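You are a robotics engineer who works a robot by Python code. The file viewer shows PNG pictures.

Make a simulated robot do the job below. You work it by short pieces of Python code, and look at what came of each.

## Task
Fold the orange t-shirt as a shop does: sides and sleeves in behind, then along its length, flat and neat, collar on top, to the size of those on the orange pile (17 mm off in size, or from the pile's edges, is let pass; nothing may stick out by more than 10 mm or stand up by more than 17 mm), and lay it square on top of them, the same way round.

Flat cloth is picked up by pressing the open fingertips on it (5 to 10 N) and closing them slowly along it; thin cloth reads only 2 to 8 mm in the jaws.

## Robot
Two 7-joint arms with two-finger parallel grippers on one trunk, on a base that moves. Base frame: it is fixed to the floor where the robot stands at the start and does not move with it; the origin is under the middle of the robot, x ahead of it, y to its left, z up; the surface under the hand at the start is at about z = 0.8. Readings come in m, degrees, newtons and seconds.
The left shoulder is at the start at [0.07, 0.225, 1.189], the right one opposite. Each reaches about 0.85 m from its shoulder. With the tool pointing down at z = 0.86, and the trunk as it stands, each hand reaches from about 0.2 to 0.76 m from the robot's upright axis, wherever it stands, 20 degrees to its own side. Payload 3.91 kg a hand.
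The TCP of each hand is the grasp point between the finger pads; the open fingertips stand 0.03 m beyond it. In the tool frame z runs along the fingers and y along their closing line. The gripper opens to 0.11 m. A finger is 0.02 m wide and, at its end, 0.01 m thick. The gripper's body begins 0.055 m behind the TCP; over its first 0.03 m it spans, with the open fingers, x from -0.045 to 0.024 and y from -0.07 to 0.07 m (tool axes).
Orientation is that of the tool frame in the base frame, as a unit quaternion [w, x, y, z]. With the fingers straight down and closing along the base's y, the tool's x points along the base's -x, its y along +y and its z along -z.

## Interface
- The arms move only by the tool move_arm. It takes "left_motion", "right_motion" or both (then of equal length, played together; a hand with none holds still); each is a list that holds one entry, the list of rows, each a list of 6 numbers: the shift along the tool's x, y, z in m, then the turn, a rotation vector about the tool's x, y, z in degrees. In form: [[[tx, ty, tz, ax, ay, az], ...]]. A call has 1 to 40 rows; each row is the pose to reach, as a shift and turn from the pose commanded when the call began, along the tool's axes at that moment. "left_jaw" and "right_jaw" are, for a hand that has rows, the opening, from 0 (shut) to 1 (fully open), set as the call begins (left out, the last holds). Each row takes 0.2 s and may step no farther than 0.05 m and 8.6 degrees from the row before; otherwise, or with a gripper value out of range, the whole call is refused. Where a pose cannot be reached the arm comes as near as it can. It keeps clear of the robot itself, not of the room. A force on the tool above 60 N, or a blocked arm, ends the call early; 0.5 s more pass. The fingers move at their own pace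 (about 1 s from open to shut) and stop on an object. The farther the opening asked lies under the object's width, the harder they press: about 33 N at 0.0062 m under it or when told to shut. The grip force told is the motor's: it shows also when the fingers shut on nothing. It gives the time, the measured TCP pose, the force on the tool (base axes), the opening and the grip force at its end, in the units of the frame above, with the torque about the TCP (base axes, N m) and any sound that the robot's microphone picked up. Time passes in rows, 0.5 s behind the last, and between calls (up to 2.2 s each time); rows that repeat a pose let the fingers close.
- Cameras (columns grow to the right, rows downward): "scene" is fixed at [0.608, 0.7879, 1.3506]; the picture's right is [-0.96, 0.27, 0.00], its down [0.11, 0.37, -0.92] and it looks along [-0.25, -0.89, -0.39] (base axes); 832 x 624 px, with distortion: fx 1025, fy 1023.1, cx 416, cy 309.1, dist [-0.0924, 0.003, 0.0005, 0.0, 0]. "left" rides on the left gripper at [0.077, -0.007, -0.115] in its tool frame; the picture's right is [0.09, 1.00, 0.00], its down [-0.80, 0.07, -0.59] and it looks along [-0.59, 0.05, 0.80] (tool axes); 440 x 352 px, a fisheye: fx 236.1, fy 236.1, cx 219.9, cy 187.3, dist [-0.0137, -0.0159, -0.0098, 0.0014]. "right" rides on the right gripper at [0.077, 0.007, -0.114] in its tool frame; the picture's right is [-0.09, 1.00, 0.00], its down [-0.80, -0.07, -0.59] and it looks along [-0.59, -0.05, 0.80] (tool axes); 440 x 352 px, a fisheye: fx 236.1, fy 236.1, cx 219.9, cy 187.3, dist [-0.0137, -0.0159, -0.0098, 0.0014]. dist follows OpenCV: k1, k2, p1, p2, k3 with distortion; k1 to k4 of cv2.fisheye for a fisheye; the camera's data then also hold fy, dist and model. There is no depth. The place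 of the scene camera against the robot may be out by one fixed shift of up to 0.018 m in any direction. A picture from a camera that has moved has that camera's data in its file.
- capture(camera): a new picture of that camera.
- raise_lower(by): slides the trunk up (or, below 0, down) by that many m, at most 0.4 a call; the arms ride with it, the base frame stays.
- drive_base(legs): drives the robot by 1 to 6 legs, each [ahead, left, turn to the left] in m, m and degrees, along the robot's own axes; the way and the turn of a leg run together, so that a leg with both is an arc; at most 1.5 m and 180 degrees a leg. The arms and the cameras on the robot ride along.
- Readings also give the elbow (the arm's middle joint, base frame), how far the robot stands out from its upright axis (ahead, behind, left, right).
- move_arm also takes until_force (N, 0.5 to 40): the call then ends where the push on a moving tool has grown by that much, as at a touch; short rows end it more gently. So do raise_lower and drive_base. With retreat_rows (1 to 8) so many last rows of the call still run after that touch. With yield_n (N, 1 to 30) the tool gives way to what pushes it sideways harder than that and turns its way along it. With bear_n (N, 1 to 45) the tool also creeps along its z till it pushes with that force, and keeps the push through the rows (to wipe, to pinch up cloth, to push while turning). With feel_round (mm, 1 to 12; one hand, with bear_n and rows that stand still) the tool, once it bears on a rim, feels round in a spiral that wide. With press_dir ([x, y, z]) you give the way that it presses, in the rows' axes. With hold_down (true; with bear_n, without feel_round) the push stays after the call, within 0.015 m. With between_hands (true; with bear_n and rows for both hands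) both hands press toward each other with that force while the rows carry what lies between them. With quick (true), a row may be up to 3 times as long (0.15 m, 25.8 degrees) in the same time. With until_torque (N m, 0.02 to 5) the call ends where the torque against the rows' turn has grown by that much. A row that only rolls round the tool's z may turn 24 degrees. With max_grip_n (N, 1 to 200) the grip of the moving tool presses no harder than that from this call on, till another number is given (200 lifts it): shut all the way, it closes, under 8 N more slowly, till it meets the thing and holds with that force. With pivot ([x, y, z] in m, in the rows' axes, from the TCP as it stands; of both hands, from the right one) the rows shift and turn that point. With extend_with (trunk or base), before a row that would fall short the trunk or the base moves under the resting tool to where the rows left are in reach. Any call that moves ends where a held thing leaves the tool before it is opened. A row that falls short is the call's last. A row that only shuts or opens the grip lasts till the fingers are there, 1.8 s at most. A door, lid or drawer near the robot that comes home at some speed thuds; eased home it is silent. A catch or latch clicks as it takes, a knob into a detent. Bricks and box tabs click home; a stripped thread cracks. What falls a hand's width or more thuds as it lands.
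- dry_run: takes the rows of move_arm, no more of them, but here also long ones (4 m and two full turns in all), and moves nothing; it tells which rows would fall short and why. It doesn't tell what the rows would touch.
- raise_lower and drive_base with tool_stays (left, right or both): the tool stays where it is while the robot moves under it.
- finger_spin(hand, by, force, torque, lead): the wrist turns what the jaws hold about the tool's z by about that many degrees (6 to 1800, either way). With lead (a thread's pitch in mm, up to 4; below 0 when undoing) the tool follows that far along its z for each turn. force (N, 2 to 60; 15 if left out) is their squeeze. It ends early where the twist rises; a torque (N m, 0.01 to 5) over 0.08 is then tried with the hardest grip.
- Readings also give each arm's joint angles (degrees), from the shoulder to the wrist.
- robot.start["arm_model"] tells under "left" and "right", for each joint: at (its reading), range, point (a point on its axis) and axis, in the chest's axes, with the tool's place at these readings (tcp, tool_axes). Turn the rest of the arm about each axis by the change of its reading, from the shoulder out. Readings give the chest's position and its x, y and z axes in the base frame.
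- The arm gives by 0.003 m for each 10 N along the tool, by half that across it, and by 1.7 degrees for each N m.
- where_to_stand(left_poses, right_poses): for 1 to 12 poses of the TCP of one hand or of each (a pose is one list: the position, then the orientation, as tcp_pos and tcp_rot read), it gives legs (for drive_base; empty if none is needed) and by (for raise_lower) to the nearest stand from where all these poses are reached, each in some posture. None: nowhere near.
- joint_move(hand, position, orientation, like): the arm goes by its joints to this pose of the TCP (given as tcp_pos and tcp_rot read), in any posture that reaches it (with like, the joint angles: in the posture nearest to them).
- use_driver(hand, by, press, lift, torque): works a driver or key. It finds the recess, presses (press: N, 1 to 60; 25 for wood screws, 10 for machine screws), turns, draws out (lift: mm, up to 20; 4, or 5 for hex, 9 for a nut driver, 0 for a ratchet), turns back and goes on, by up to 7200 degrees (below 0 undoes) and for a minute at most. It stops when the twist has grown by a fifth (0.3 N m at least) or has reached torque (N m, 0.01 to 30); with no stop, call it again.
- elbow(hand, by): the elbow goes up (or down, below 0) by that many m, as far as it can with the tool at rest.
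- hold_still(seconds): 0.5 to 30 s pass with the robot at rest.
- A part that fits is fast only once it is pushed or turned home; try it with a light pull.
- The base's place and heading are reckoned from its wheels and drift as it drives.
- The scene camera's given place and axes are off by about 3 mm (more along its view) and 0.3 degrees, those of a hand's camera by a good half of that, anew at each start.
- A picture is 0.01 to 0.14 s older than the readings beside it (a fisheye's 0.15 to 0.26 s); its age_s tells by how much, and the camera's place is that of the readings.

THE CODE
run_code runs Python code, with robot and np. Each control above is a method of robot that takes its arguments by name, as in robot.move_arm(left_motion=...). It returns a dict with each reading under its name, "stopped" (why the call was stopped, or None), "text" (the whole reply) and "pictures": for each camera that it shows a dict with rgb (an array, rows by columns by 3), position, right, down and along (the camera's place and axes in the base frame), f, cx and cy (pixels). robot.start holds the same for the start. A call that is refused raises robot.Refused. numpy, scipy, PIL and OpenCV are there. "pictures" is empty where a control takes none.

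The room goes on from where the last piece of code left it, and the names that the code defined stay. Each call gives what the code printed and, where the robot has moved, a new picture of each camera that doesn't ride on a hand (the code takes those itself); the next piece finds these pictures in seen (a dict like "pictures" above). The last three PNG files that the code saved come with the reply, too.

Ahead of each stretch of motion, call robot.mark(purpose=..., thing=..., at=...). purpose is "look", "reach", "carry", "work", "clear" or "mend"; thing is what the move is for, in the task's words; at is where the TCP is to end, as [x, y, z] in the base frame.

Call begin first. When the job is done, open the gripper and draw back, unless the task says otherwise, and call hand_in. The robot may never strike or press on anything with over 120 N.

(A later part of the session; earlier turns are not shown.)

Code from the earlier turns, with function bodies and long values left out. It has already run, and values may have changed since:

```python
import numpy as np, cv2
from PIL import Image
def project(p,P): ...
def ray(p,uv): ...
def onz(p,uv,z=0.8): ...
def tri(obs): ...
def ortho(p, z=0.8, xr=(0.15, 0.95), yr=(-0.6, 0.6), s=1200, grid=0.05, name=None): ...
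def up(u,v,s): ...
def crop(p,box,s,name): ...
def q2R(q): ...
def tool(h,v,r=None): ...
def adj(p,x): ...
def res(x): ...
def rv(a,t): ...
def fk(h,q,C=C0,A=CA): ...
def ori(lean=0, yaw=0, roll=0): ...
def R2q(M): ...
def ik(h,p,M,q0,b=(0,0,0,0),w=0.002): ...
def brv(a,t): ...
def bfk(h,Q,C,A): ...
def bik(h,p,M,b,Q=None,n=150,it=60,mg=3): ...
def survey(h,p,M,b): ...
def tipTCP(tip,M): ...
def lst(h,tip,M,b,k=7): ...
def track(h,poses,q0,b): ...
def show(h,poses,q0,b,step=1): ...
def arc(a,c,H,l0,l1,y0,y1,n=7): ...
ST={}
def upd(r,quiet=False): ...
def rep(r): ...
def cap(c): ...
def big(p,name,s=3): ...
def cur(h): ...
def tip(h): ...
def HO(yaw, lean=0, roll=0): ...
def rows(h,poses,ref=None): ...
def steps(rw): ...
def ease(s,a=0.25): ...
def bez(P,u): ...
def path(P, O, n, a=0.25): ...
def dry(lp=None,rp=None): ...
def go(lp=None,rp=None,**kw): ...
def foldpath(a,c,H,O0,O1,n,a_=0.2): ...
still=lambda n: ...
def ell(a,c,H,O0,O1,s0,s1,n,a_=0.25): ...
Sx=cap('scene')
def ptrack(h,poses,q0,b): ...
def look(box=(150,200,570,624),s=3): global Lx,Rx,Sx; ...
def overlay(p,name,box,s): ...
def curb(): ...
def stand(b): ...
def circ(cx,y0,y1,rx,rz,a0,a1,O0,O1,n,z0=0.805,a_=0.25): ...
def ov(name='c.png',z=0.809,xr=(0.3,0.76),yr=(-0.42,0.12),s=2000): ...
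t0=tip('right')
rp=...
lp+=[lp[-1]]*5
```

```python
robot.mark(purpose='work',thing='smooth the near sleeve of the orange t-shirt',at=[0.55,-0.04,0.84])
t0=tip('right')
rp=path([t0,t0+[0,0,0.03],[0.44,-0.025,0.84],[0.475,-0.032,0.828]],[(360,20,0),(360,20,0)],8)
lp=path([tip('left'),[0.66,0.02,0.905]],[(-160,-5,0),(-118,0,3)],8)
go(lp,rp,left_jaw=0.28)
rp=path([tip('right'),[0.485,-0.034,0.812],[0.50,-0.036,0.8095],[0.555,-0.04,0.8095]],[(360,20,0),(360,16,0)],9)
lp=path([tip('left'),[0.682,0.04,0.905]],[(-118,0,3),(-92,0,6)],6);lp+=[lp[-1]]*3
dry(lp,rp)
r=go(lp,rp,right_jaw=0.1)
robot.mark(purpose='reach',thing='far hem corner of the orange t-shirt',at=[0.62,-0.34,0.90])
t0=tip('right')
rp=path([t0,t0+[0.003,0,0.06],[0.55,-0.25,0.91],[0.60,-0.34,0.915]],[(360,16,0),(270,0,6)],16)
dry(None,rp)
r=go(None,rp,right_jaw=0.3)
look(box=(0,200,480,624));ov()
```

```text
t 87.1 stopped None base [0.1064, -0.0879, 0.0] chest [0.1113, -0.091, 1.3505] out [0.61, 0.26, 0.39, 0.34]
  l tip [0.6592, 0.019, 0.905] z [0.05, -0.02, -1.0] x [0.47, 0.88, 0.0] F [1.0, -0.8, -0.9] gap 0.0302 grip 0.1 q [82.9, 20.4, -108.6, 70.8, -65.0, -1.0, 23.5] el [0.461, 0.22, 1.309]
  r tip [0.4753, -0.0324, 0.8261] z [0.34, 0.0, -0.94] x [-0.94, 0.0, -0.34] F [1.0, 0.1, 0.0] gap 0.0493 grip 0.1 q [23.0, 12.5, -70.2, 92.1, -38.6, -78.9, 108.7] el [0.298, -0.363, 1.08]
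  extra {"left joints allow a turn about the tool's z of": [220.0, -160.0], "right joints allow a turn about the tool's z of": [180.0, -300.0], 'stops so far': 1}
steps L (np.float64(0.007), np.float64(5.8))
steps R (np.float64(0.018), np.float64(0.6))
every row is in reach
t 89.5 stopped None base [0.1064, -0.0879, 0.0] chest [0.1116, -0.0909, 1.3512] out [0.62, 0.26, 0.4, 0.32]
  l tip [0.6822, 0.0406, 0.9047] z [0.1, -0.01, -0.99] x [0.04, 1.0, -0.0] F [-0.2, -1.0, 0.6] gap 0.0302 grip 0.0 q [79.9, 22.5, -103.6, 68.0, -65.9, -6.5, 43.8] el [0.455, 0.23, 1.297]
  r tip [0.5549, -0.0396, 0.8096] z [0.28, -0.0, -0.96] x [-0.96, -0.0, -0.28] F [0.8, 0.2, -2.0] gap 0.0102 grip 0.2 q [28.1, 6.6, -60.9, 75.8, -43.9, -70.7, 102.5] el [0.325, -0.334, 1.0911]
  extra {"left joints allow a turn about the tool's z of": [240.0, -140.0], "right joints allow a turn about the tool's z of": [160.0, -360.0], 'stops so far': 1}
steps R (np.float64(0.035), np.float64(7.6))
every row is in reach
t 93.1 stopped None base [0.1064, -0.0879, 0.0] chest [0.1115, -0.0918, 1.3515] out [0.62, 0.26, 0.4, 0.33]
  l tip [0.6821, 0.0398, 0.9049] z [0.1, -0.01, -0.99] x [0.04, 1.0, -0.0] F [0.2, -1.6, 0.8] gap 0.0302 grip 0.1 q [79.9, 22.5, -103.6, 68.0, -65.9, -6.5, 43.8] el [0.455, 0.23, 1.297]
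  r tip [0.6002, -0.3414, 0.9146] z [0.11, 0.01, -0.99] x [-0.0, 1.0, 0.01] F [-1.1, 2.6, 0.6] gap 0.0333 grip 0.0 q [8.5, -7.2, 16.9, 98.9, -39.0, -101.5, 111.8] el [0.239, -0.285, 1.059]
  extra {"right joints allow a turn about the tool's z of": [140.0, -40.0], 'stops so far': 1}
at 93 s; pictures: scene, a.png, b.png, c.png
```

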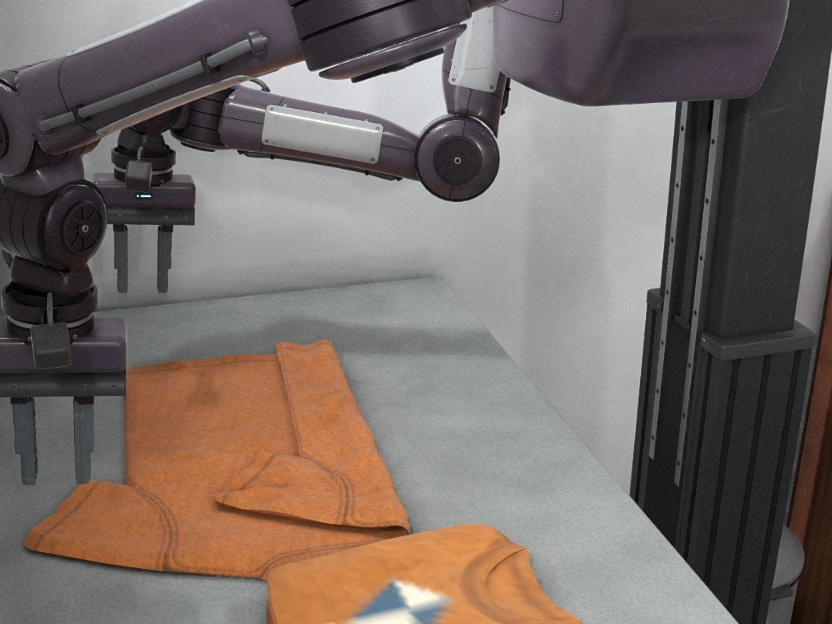

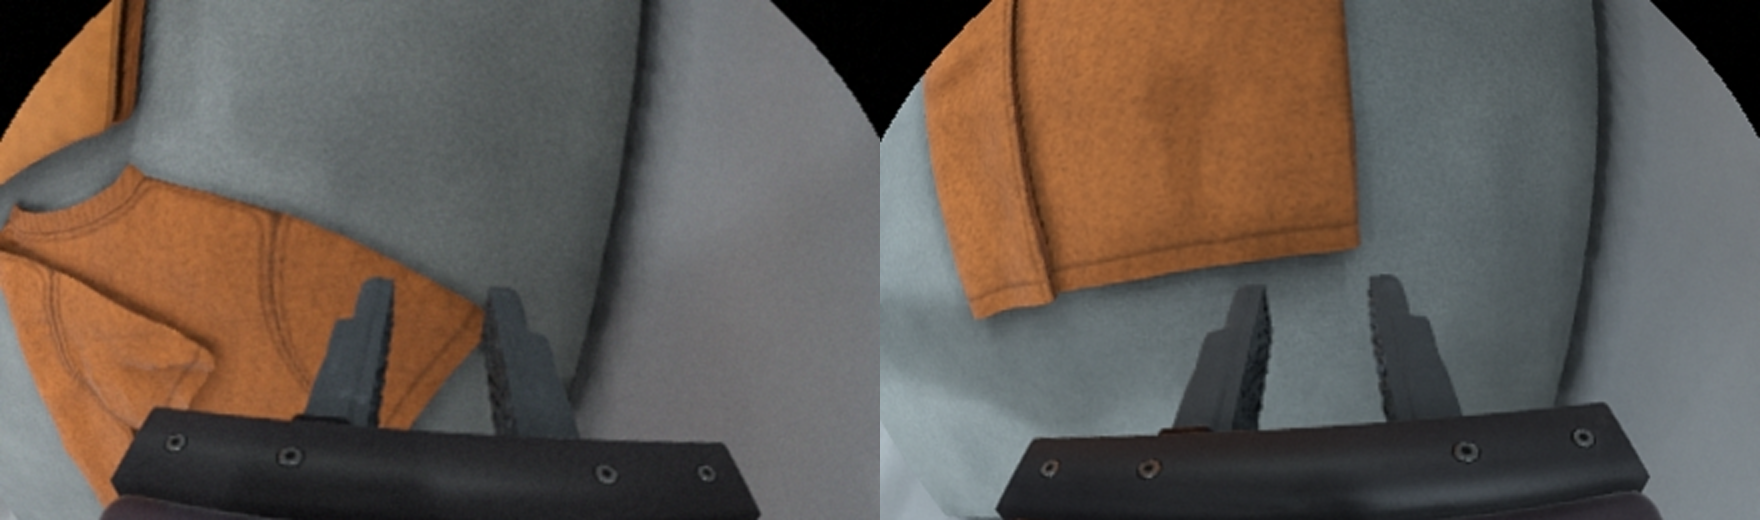

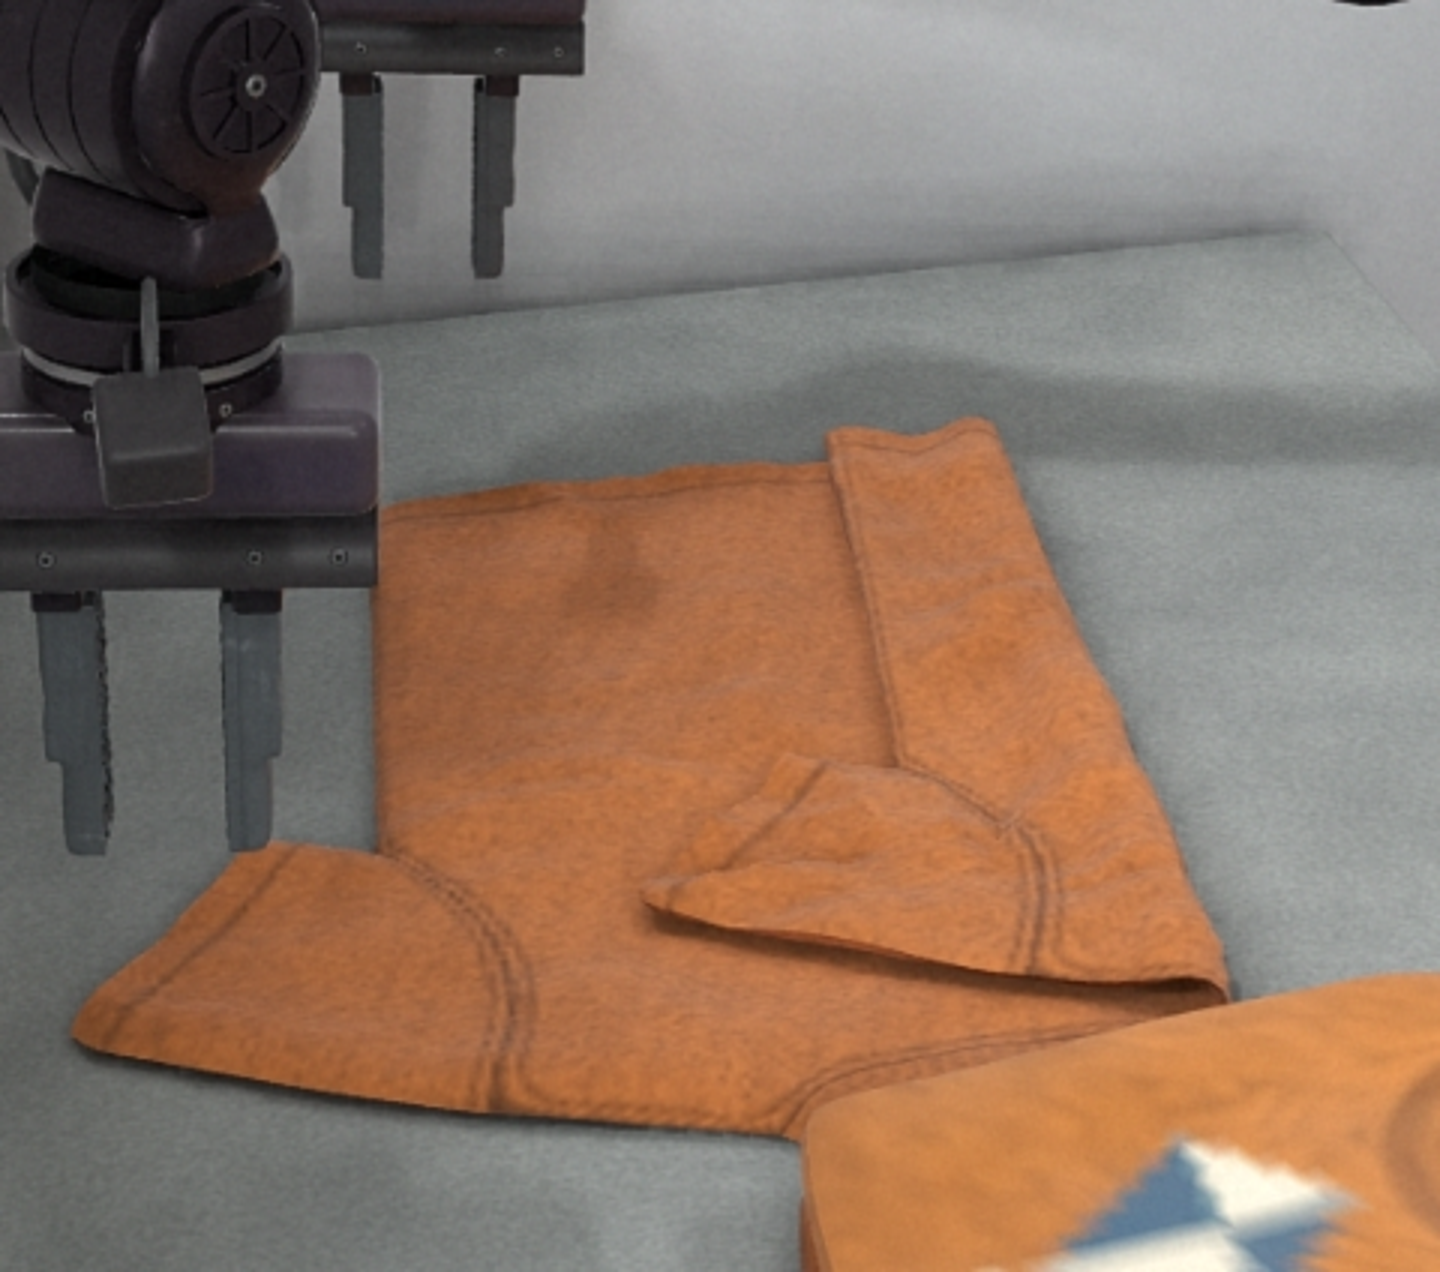

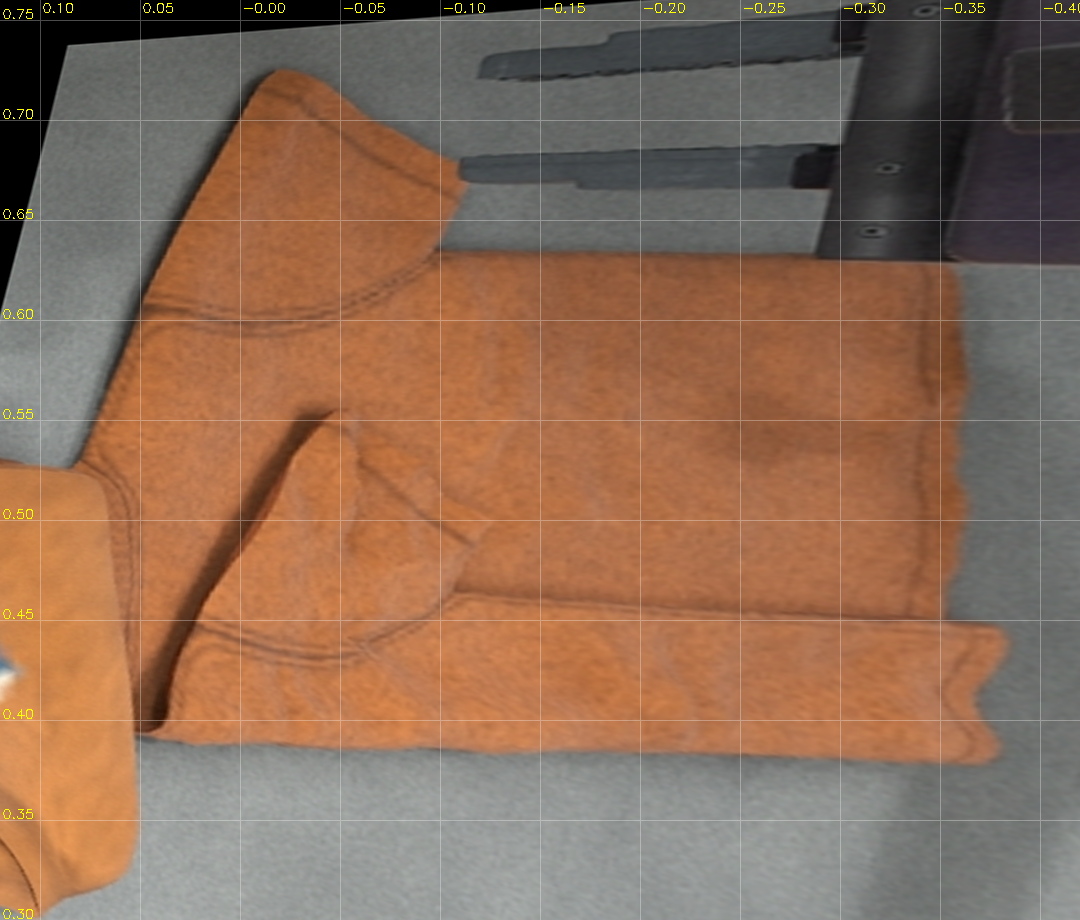

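```python
print('hem corner',onz(Rx,up(1360-880,246,2),0.804))
robot.mark(purpose='reach',thing='far sleeve and hem corner of the orange t-shirt',at=[0.706,-0.024,0.865])
upd(robot.raise_lower(by=-0.06))
lp=path([tip('left'),[0.706,-0.024,0.83]],[(-92,0,6),(-90,0,0)],6)
rp=path([tip('right'),[0.622,-0.343,0.83]],[(270,0,6),(270,0,0)],6)
dry(lp,rp)
go(lp,rp)
Lx=cap('left');Rx=cap('right')
a=ortho(Lx,z=0.804,xr=(0.62,0.78),yr=(-0.12,0.06),s=4000,grid=0.02)
b_=ortho(Rx,z=0.804,xr=(0.54,0.70),yr=(-0.42,-0.24),s=4000,grid=0.02)
Image.fromarray(np.hstack([a[:640],b_[:640]])).save('c.png')
```

```text
hem corner [[ 0.63294547 -0.36294222  0.804     ]]
t 94.4 stopped None base [0.1064, -0.0879, 0.0] chest [0.1113, -0.0915, 1.2912] out [0.62, 0.26, 0.4, 0.33]
  l tip [0.6825, 0.04, 0.8452] z [0.1, -0.0, -0.99] x [0.04, 1.0, -0.0] F [2.0, -0.8, 0.2] gap 0.0302 grip 0.1 q [80.3, 22.4, -104.2, 68.0, -65.6, -6.0, 44.0] el [0.456, 0.229, 1.239]
  r tip [0.6007, -0.3407, 0.8549] z [0.11, 0.01, -0.99] x [-0.0, 1.0, 0.01] F [1.2, 0.4, 1.0] gap 0.0333 grip 0.0 q [8.6, -7.2, 16.8, 98.8, -39.3, -101.5, 112.0] el [0.239, -0.285, 0.999]
  extra {'stops so far': 1}
steps L (np.float64(0.016), np.float64(1.4))
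steps R (np.float64(0.008), np.float64(1.3))
every row is in reach
t 96.8 stopped None base [0.1064, -0.0879, 0.0] chest [0.1118, -0.0922, 1.2912] out [0.66, 0.26, 0.28, 0.33]
  l tip [0.7063, -0.0231, 0.8294] z [-0.0, 0.0, -1.0] x [0.0, 1.0, 0.0] F [-0.3, -1.7, -1.5] gap 0.0302 grip 0.0 q [77.4, -0.4, -106.3, 34.5, -70.4, 5.6, 37.7] el [0.467, 0.112, 1.22]
  r tip [0.6216, -0.3435, 0.829] z [-0.0, -0.0, -1.0] x [-0.0, 1.0, -0.0] F [0.5, -0.8, -1.0] gap 0.0333 grip 0.1 q [15.3, -3.4, 14.3, 85.8, -36.4, -101.9, 112.7] el [0.273, -0.304, 1.007]
  extra {"left joints allow a turn about the tool's z of": [240.0, -280.0], "right joints allow a turn about the tool's z of": [140.0, -80.0], 'stops so far': 1}
Traceback (most recent call last):
  File "code43", line 12, in <module>
    Image.fromarray(np.hstack([a[:640],b_[:640]])).save('c.png')
                    ~~~~~~~~~^^^^^^^^^^^^^^^^^^^^
ValueError: all the input array dimensions except for the concatenation axis must match exactly, but along dimension 0, the array at index 0 has size 640 and the array at index 1 has size 639
at 97 s; pictures: scene
```

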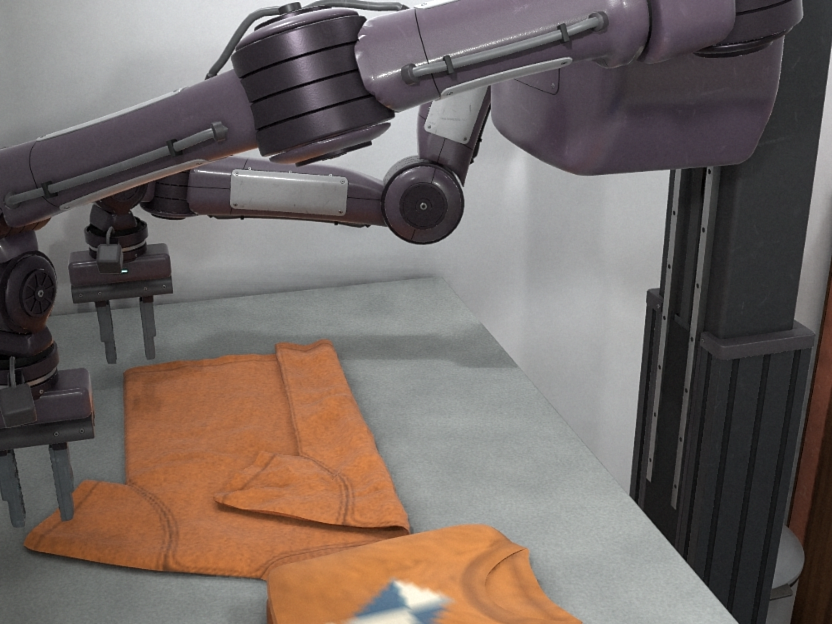

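```python
def side(ims,name):
    H=min(i.shape[0] for i in ims);Image.fromarray(np.hstack([i[:H] for i in ims])).save(name)
side([a,b_],'c.png')
```

```text
at 97 s; pictures: c.png
```

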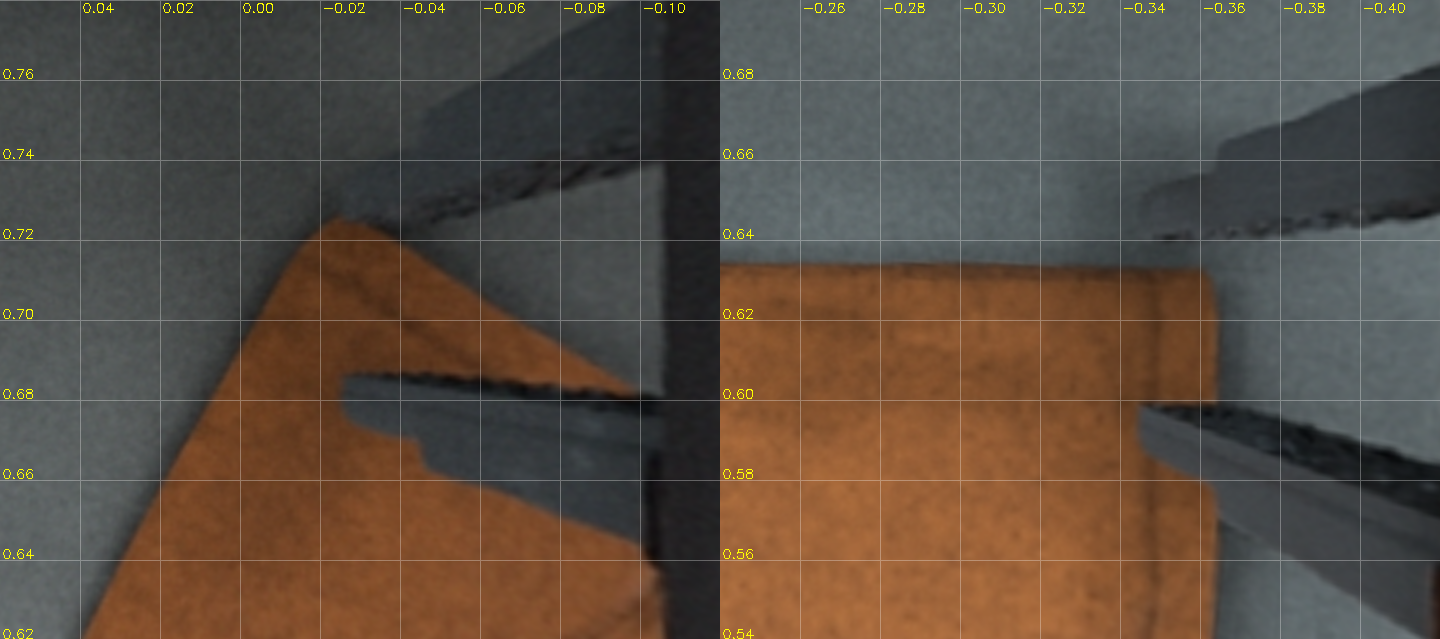

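```python
lp=path([tip('left'),[0.702,-0.024,0.807]],[(-90,0,0),(-90,0,0)],4)
rp=path([tip('right'),[0.6205,-0.347,0.807]],[(270,0,0),(270,0,-3)],4)
go(lp,rp)
upd(robot.move_arm(left_motion=still(5),right_motion=still(5),bear_n=7))
robot.mark(purpose='work',thing='pinch the far sleeve and hem of the orange t-shirt',at=[0.69,-0.024,0.832])
def slide(h,d,n,m):
    M=cur(h)[1];return [[np.r_[M.T@np.array(d)*float(ease((i+1)/m)),0,0,0].round(5).tolist() for i in range(n)]]
r=upd(robot.move_arm(left_motion=slide('left',[-0.011,0,0],9,7),right_motion=slide('right',[-0.012,0,0],9,7),left_jaw=0,right_jaw=0,bear_n=7,max_grip_n=7.5))
look(box=(0,280,480,624))
side([cv2.resize(p['rgb'][60:200,140:300],None,fx=5,fy=5,interpolation=cv2.INTER_CUBIC) for p in(Lx,Rx)],'c.png')
```

```text
t 98.7 stopped None base [0.1064, -0.0879, 0.0] chest [0.1119, -0.0925, 1.2912] out [0.65, 0.26, 0.28, 0.33]
  l tip [0.7012, -0.0245, 0.807] z [-0.0, 0.0, -1.0] x [0.0, 1.0, 0.0] F [0.3, 0.9, -0.4] gap 0.0302 grip 0.1 q [74.9, -1.8, -107.2, 31.9, -68.3, 5.5, 37.0] el [0.463, 0.105, 1.208]
  r tip [0.6202, -0.3466, 0.8073] z [-0.06, 0.0, -1.0] x [0.01, 1.0, 0.0] F [-1.6, -0.6, -2.0] gap 0.0333 grip 0.1 q [16.6, -1.9, 13.7, 80.2, -35.0, -100.8, 112.5] el [0.28, -0.311, 1.01]
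  extra {"left joints allow a turn about the tool's z of": [240.0, -270.0], "right joints allow a turn about the tool's z of": [150.0, -90.0], 'stops so far': 1}
t 99.9 stopped None base [0.1064, -0.0879, 0.0] chest [0.1096, -0.0923, 1.2914] out [0.65, 0.26, 0.28, 0.33]
  l tip [0.7016, -0.0251, 0.8023] z [-0.0, 0.0, -1.0] x [0.0, 1.0, -0.0] F [-2.5, -0.6, 8.6] gap 0.0302 grip 0.0 q [74.0, -3.4, -108.0, 28.6, -67.7, 6.7, 35.7] el [0.461, 0.097, 1.203]
  r tip [0.6202, -0.3464, 0.8015] z [-0.05, 0.0, -1.0] x [0.01, 1.0, 0.0] F [1.4, 0.2, 6.5] gap 0.0331 grip 0.1 q [16.6, -1.2, 12.8, 79.0, -34.6, -99.3, 112.8] el [0.28, -0.315, 1.01]
  extra {'left_mean force': [-0.84, 0.07, 3.55], 'right_mean force': [0.17, 0.22, 3.49], "left joints allow a turn about the tool's z of": [240.0, -260.0], "right joints allow a turn about the tool's z of": [150.0, -100.0], 'stops so far': 1}
t 104.1 stopped None base [0.1064, -0.0879, 0.0] chest [0.1111, -0.0922, 1.2913] out [0.64, 0.26, 0.29, 0.33]
  l tip [0.6934, -0.0247, 0.8023] z [0.01, -0.01, -1.0] x [-0.0, 1.0, -0.01] F [5.7, -0.7, 7.2] gap 0.0018 grip 16.5 q [74.4, 1.7, -105.4, 38.2, -67.2, 2.2, 39.3] el [0.464, 0.123, 1.206]
  r tip [0.6104, -0.3459, 0.8021] z [-0.05, -0.0, -1.0] x [0.0, 1.0, -0.0] F [5.5, 0.9, 6.0] gap 0.0027 grip 14.9 q [14.3, -1.8, 13.1, 82.3, -34.7, -99.8, 112.4] el [0.269, -0.312, 1.005]
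  extra {'left_mean force': [5.64, -0.63, 7.19], 'right_mean force': [5.39, 0.97, 6.07], "left joints allow a turn about the tool's z of": [240.0, -260.0], "right joints allow a turn about the tool's z of": [150.0, -90.0], 'stops so far': 1}
at 104 s; pictures: scene, a.png, b.png, c.png
```

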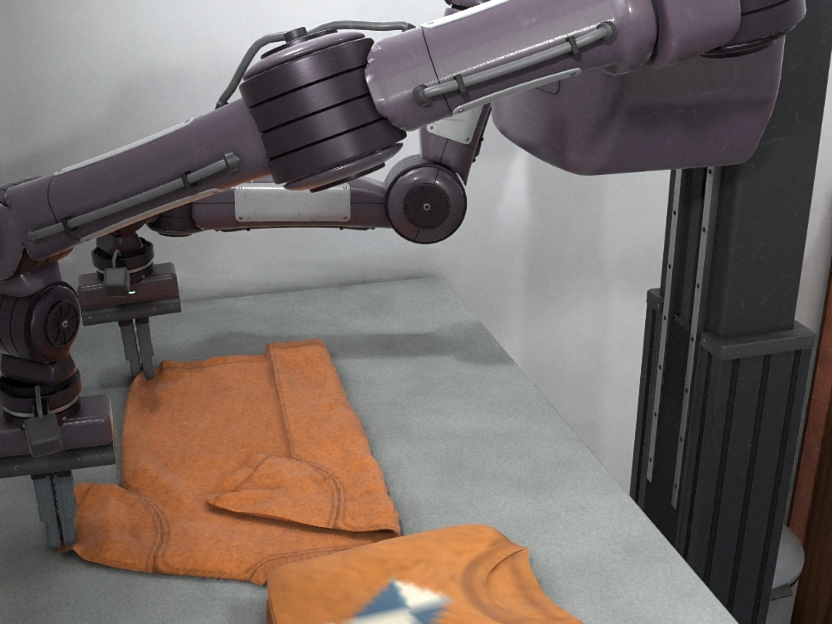

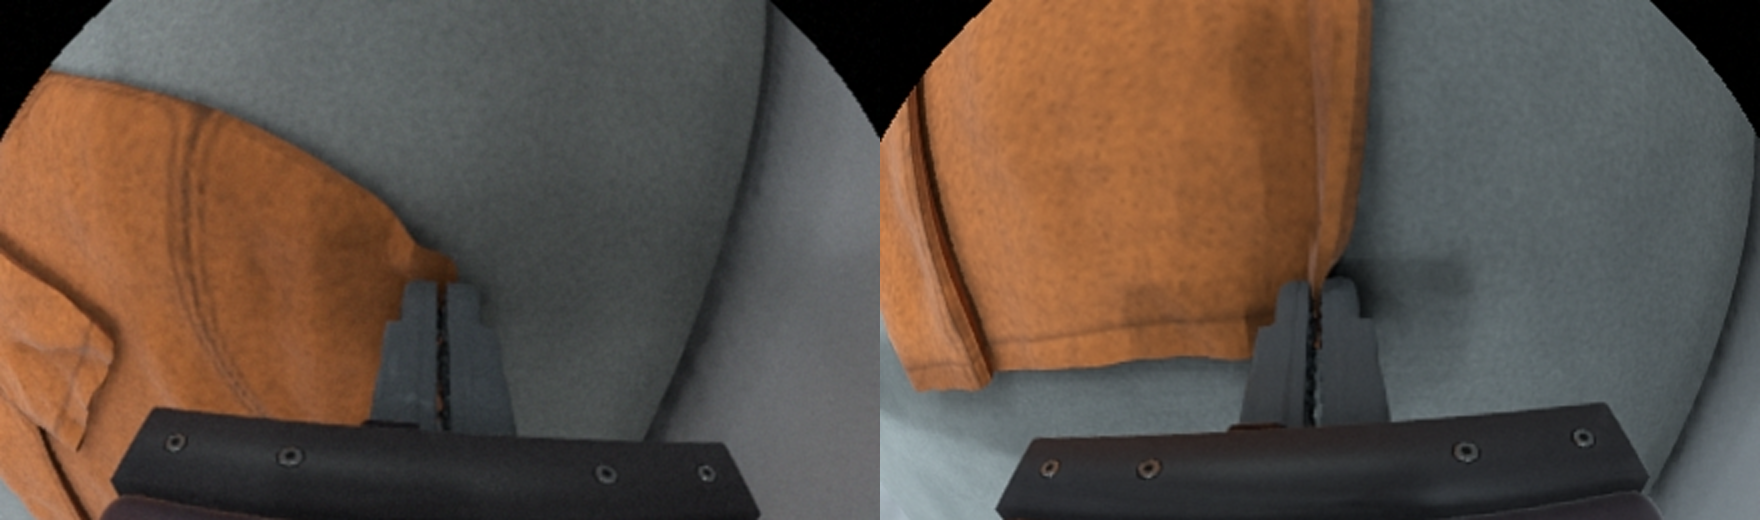

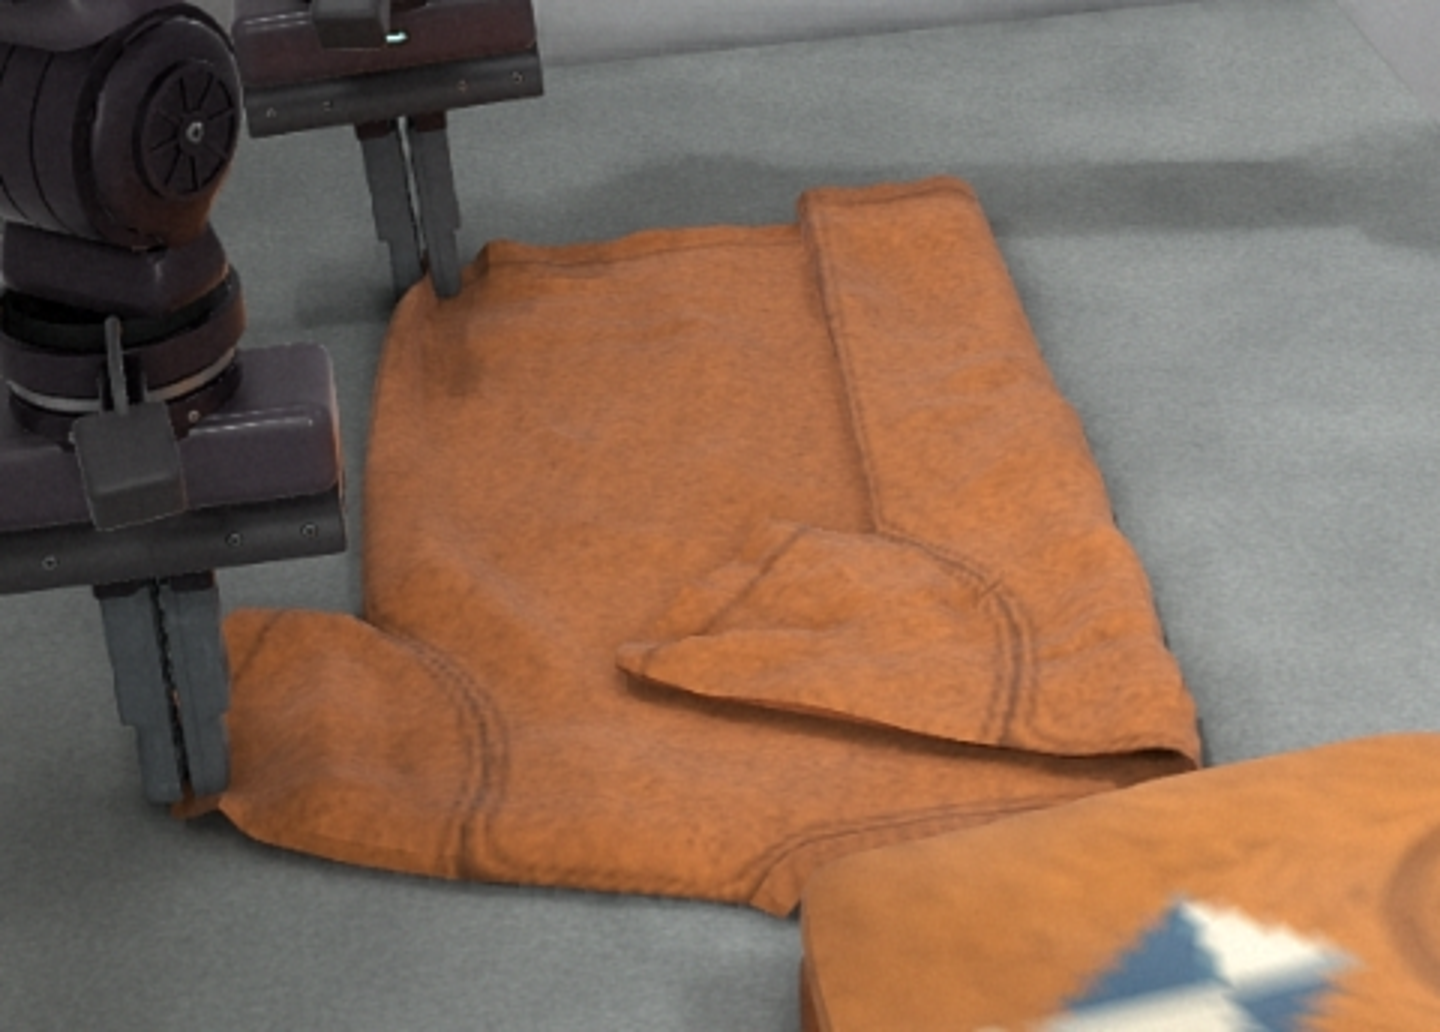

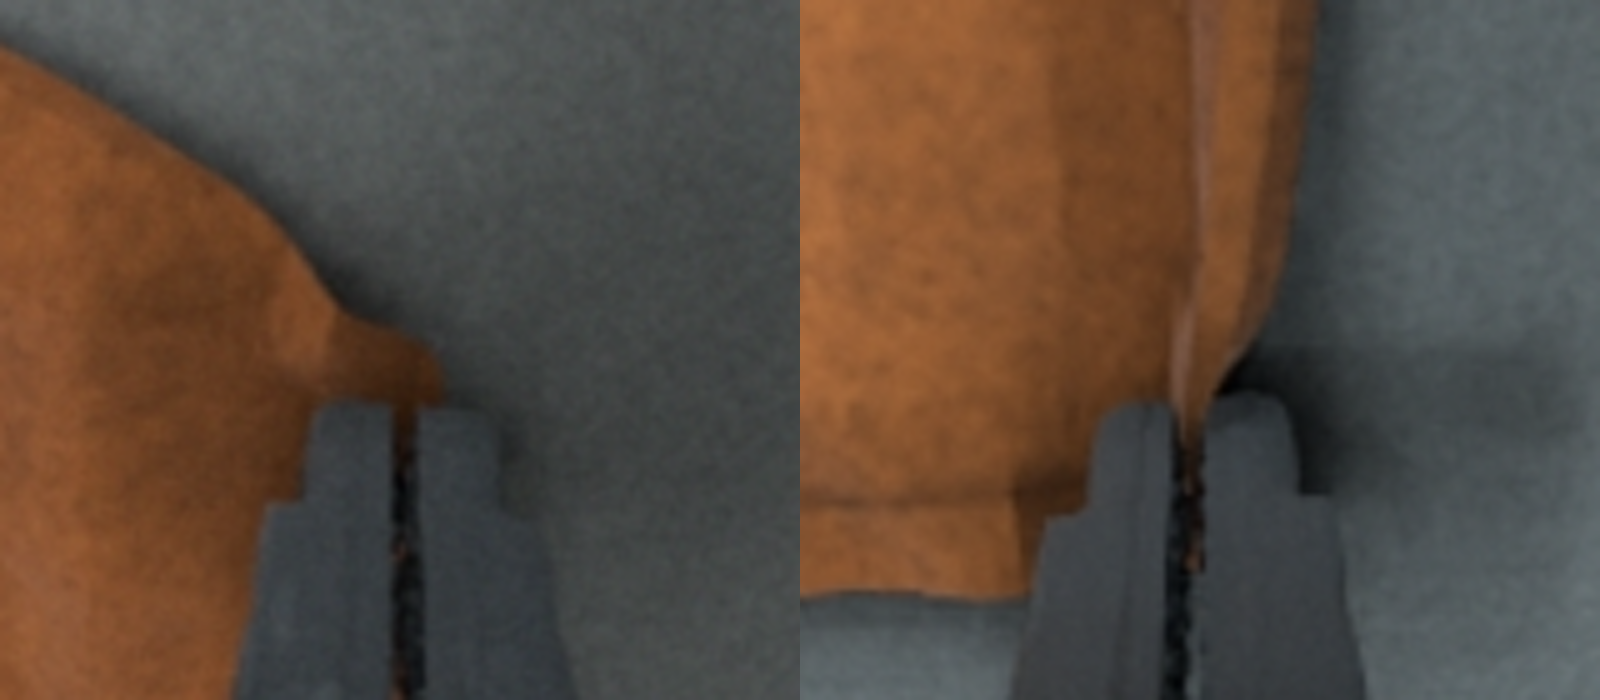

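```python
robot.mark(purpose='work',thing='fold the far side and sleeve of the orange t-shirt in',at=[0.57,-0.024,0.955])
lp=path([tip('left'),[0.692,-0.024,0.86],[0.635,-0.024,0.918],[0.578,-0.024,0.922]],[(-90,0,0),(-90,0,12)],12)
rp=path([tip('right'),[0.611,-0.346,0.828],[0.592,-0.346,0.85],[0.566,-0.346,0.851]],[(270,0,-3),(270,0,8)],12)
dry(lp,rp)
r=go(lp,rp,left_jaw=0,right_jaw=0,max_grip_n=25)
look(box=(0,280,480,624));ov()
```

```text
steps L (np.float64(0.021), np.float64(1.3))
steps R (np.float64(0.009), np.float64(1.2))
every row is in reach
t 107.7 stopped None base [0.1064, -0.0879, 0.0] chest [0.1107, -0.092, 1.2915] out [0.51, 0.26, 0.4, 0.33]
  l tip [0.5765, -0.0243, 0.9189] z [0.2, 0.0, -0.98] x [0.0, 1.0, 0.0] F [1.1, 0.2, 1.8] gap 0.0014 grip 33.6 q [91.7, 24.8, -107.6, 103.0, -70.9, -13.6, 77.3] el [0.456, 0.242, 1.294]
  r tip [0.5635, -0.3472, 0.8467] z [0.13, 0.0, -0.99] x [0.0, 1.0, 0.0] F [0.5, 0.3, -0.4] gap 0.0024 grip 33.0 q [0.6, -8.3, 17.5, 106.5, -38.1, -99.1, 109.4] el [0.198, -0.28, 0.994]
  extra {"left joints allow a turn about the tool's z of": [270.0, -100.0], "right joints allow a turn about the tool's z of": [140.0, -20.0], 'stops so far': 1}
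at 108 s; pictures: scene, a.png, b.png, c.png
```

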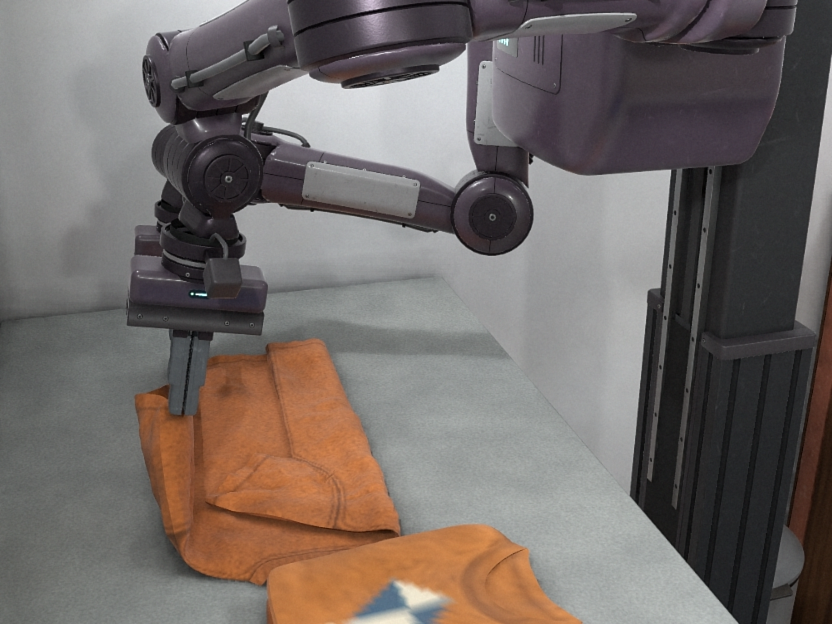

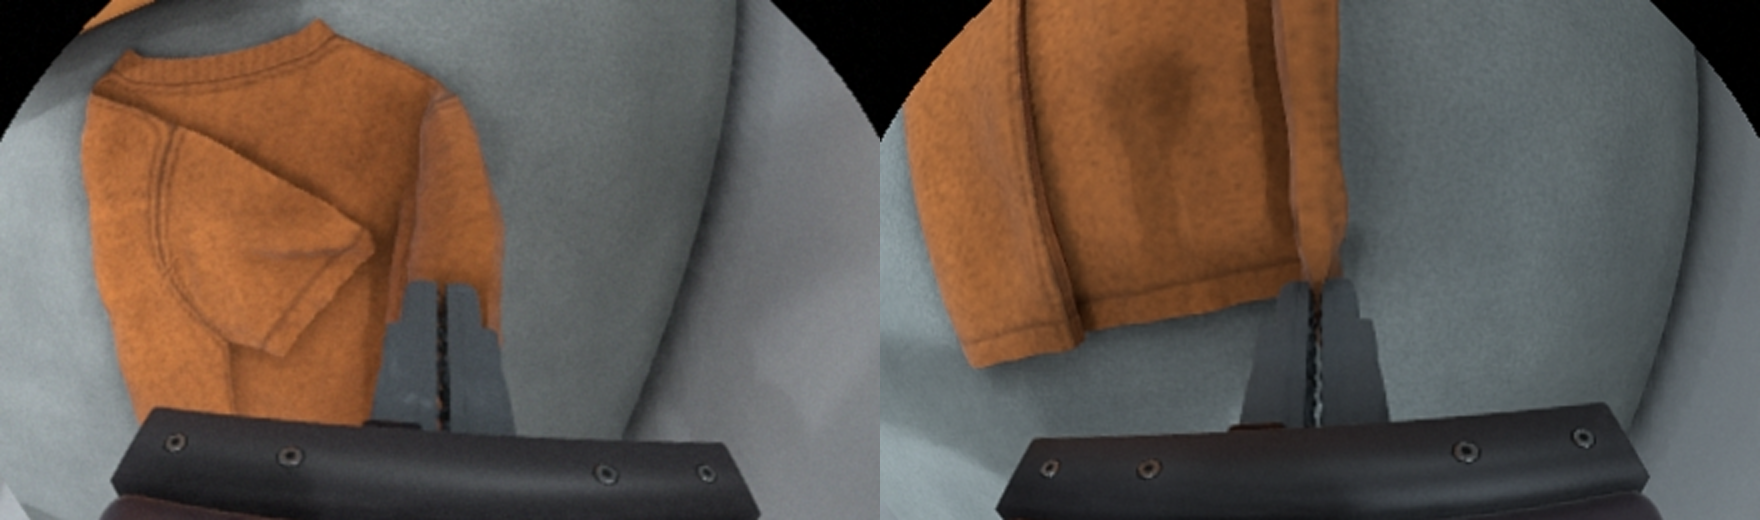

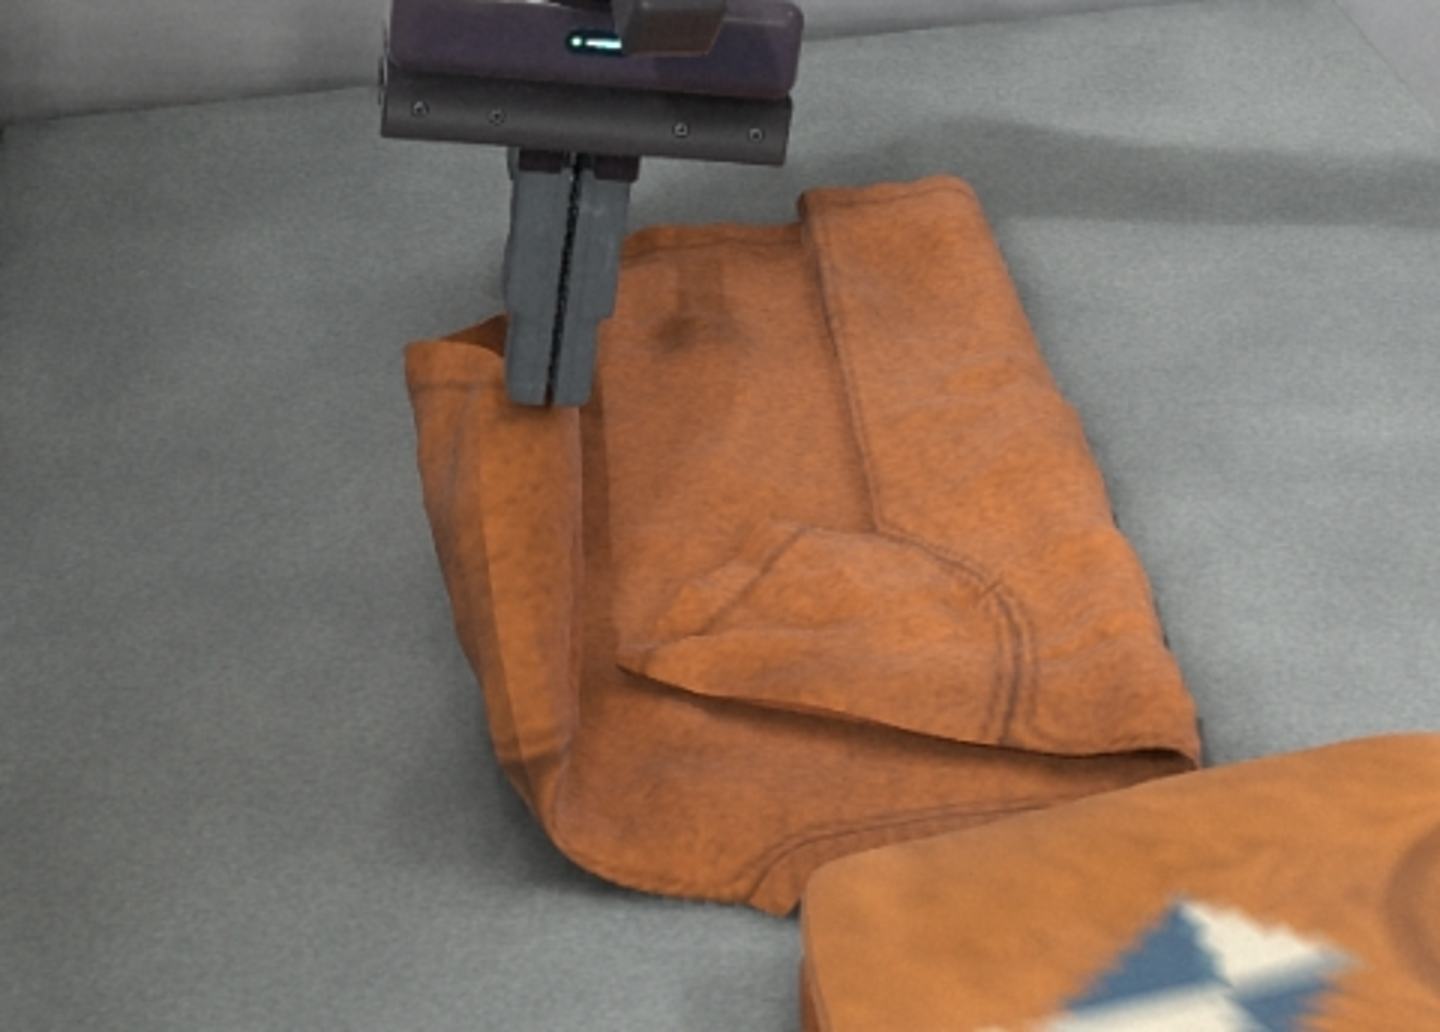

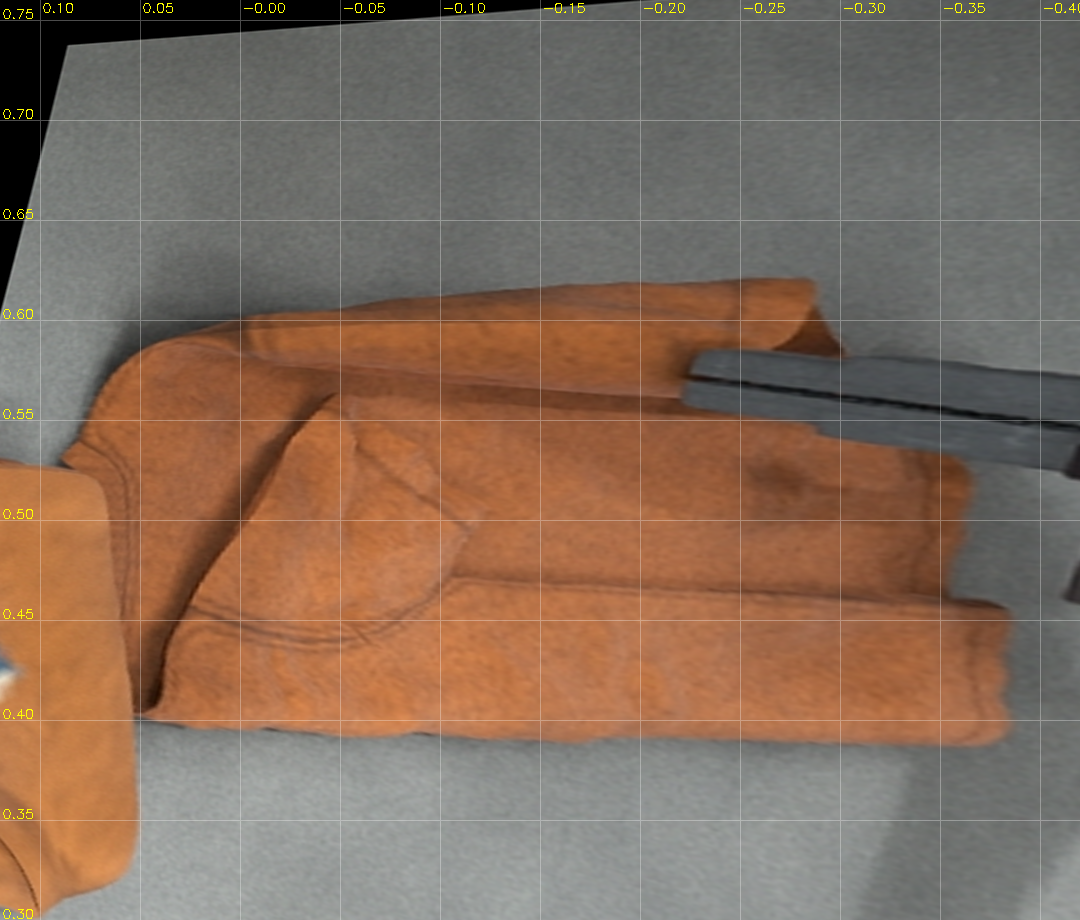

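```python
lp=path([tip('left'),[0.535,-0.022,0.91],[0.49,-0.02,0.875],[0.475,-0.02,0.848]],[(-90,0,12),(-90,0,32)],10)
rp=path([tip('right'),[0.545,-0.347,0.846],[0.528,-0.347,0.828]],[(270,0,8),(270,0,28)],10)
dry(lp,rp)
b=curb();C,A=stand(b)
q,e=ptrack('right',rp,ST['right_joint angles'],b)[-1];print(q.astype(int),np.round(fk('right',q,C,A)[2][3],2),e)
if q[3]<138:
    r=go(lp,rp)
    look(box=(0,280,480,624));ov()
```

```text
steps L (np.float64(0.02), np.float64(2.7))
steps R (np.float64(0.007), np.float64(2.7))
every row is in reach
[-24  10   6 119 -27 -64 119] [ 0.07 -0.37  1.02] 1.6156719253292742e-16
t 110.6 stopped None base [0.1064, -0.0879, 0.0] chest [0.1092, -0.0924, 1.2914] out [0.43, 0.26, 0.37, 0.35]
  l tip [0.4754, -0.02, 0.8477] z [0.53, 0.0, -0.85] x [-0.0, 1.0, 0.0] F [0.6, -0.9, 1.9] gap 0.0014 grip 33.0 q [79.5, 18.0, -122.4, 119.5, -70.8, -57.5, 103.8] el [0.46, 0.21, 1.228]
  r tip [0.5284, -0.3471, 0.8284] z [0.47, 0.0, -0.88] x [-0.0, 1.0, -0.0] F [1.7, 0.2, -0.9] gap 0.0024 grip 32.8 q [-24.8, 10.5, 6.8, 119.8, -28.3, -64.3, 120.0] el [0.07, -0.374, 1.016]
  extra {"left joints allow a turn about the tool's z of": [300.0, -300.0], "right joints allow a turn about the tool's z of": [60.0, -360.0], 'stops so far': 1}
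at 111 s; pictures: scene, a.png, b.png, c.png
```

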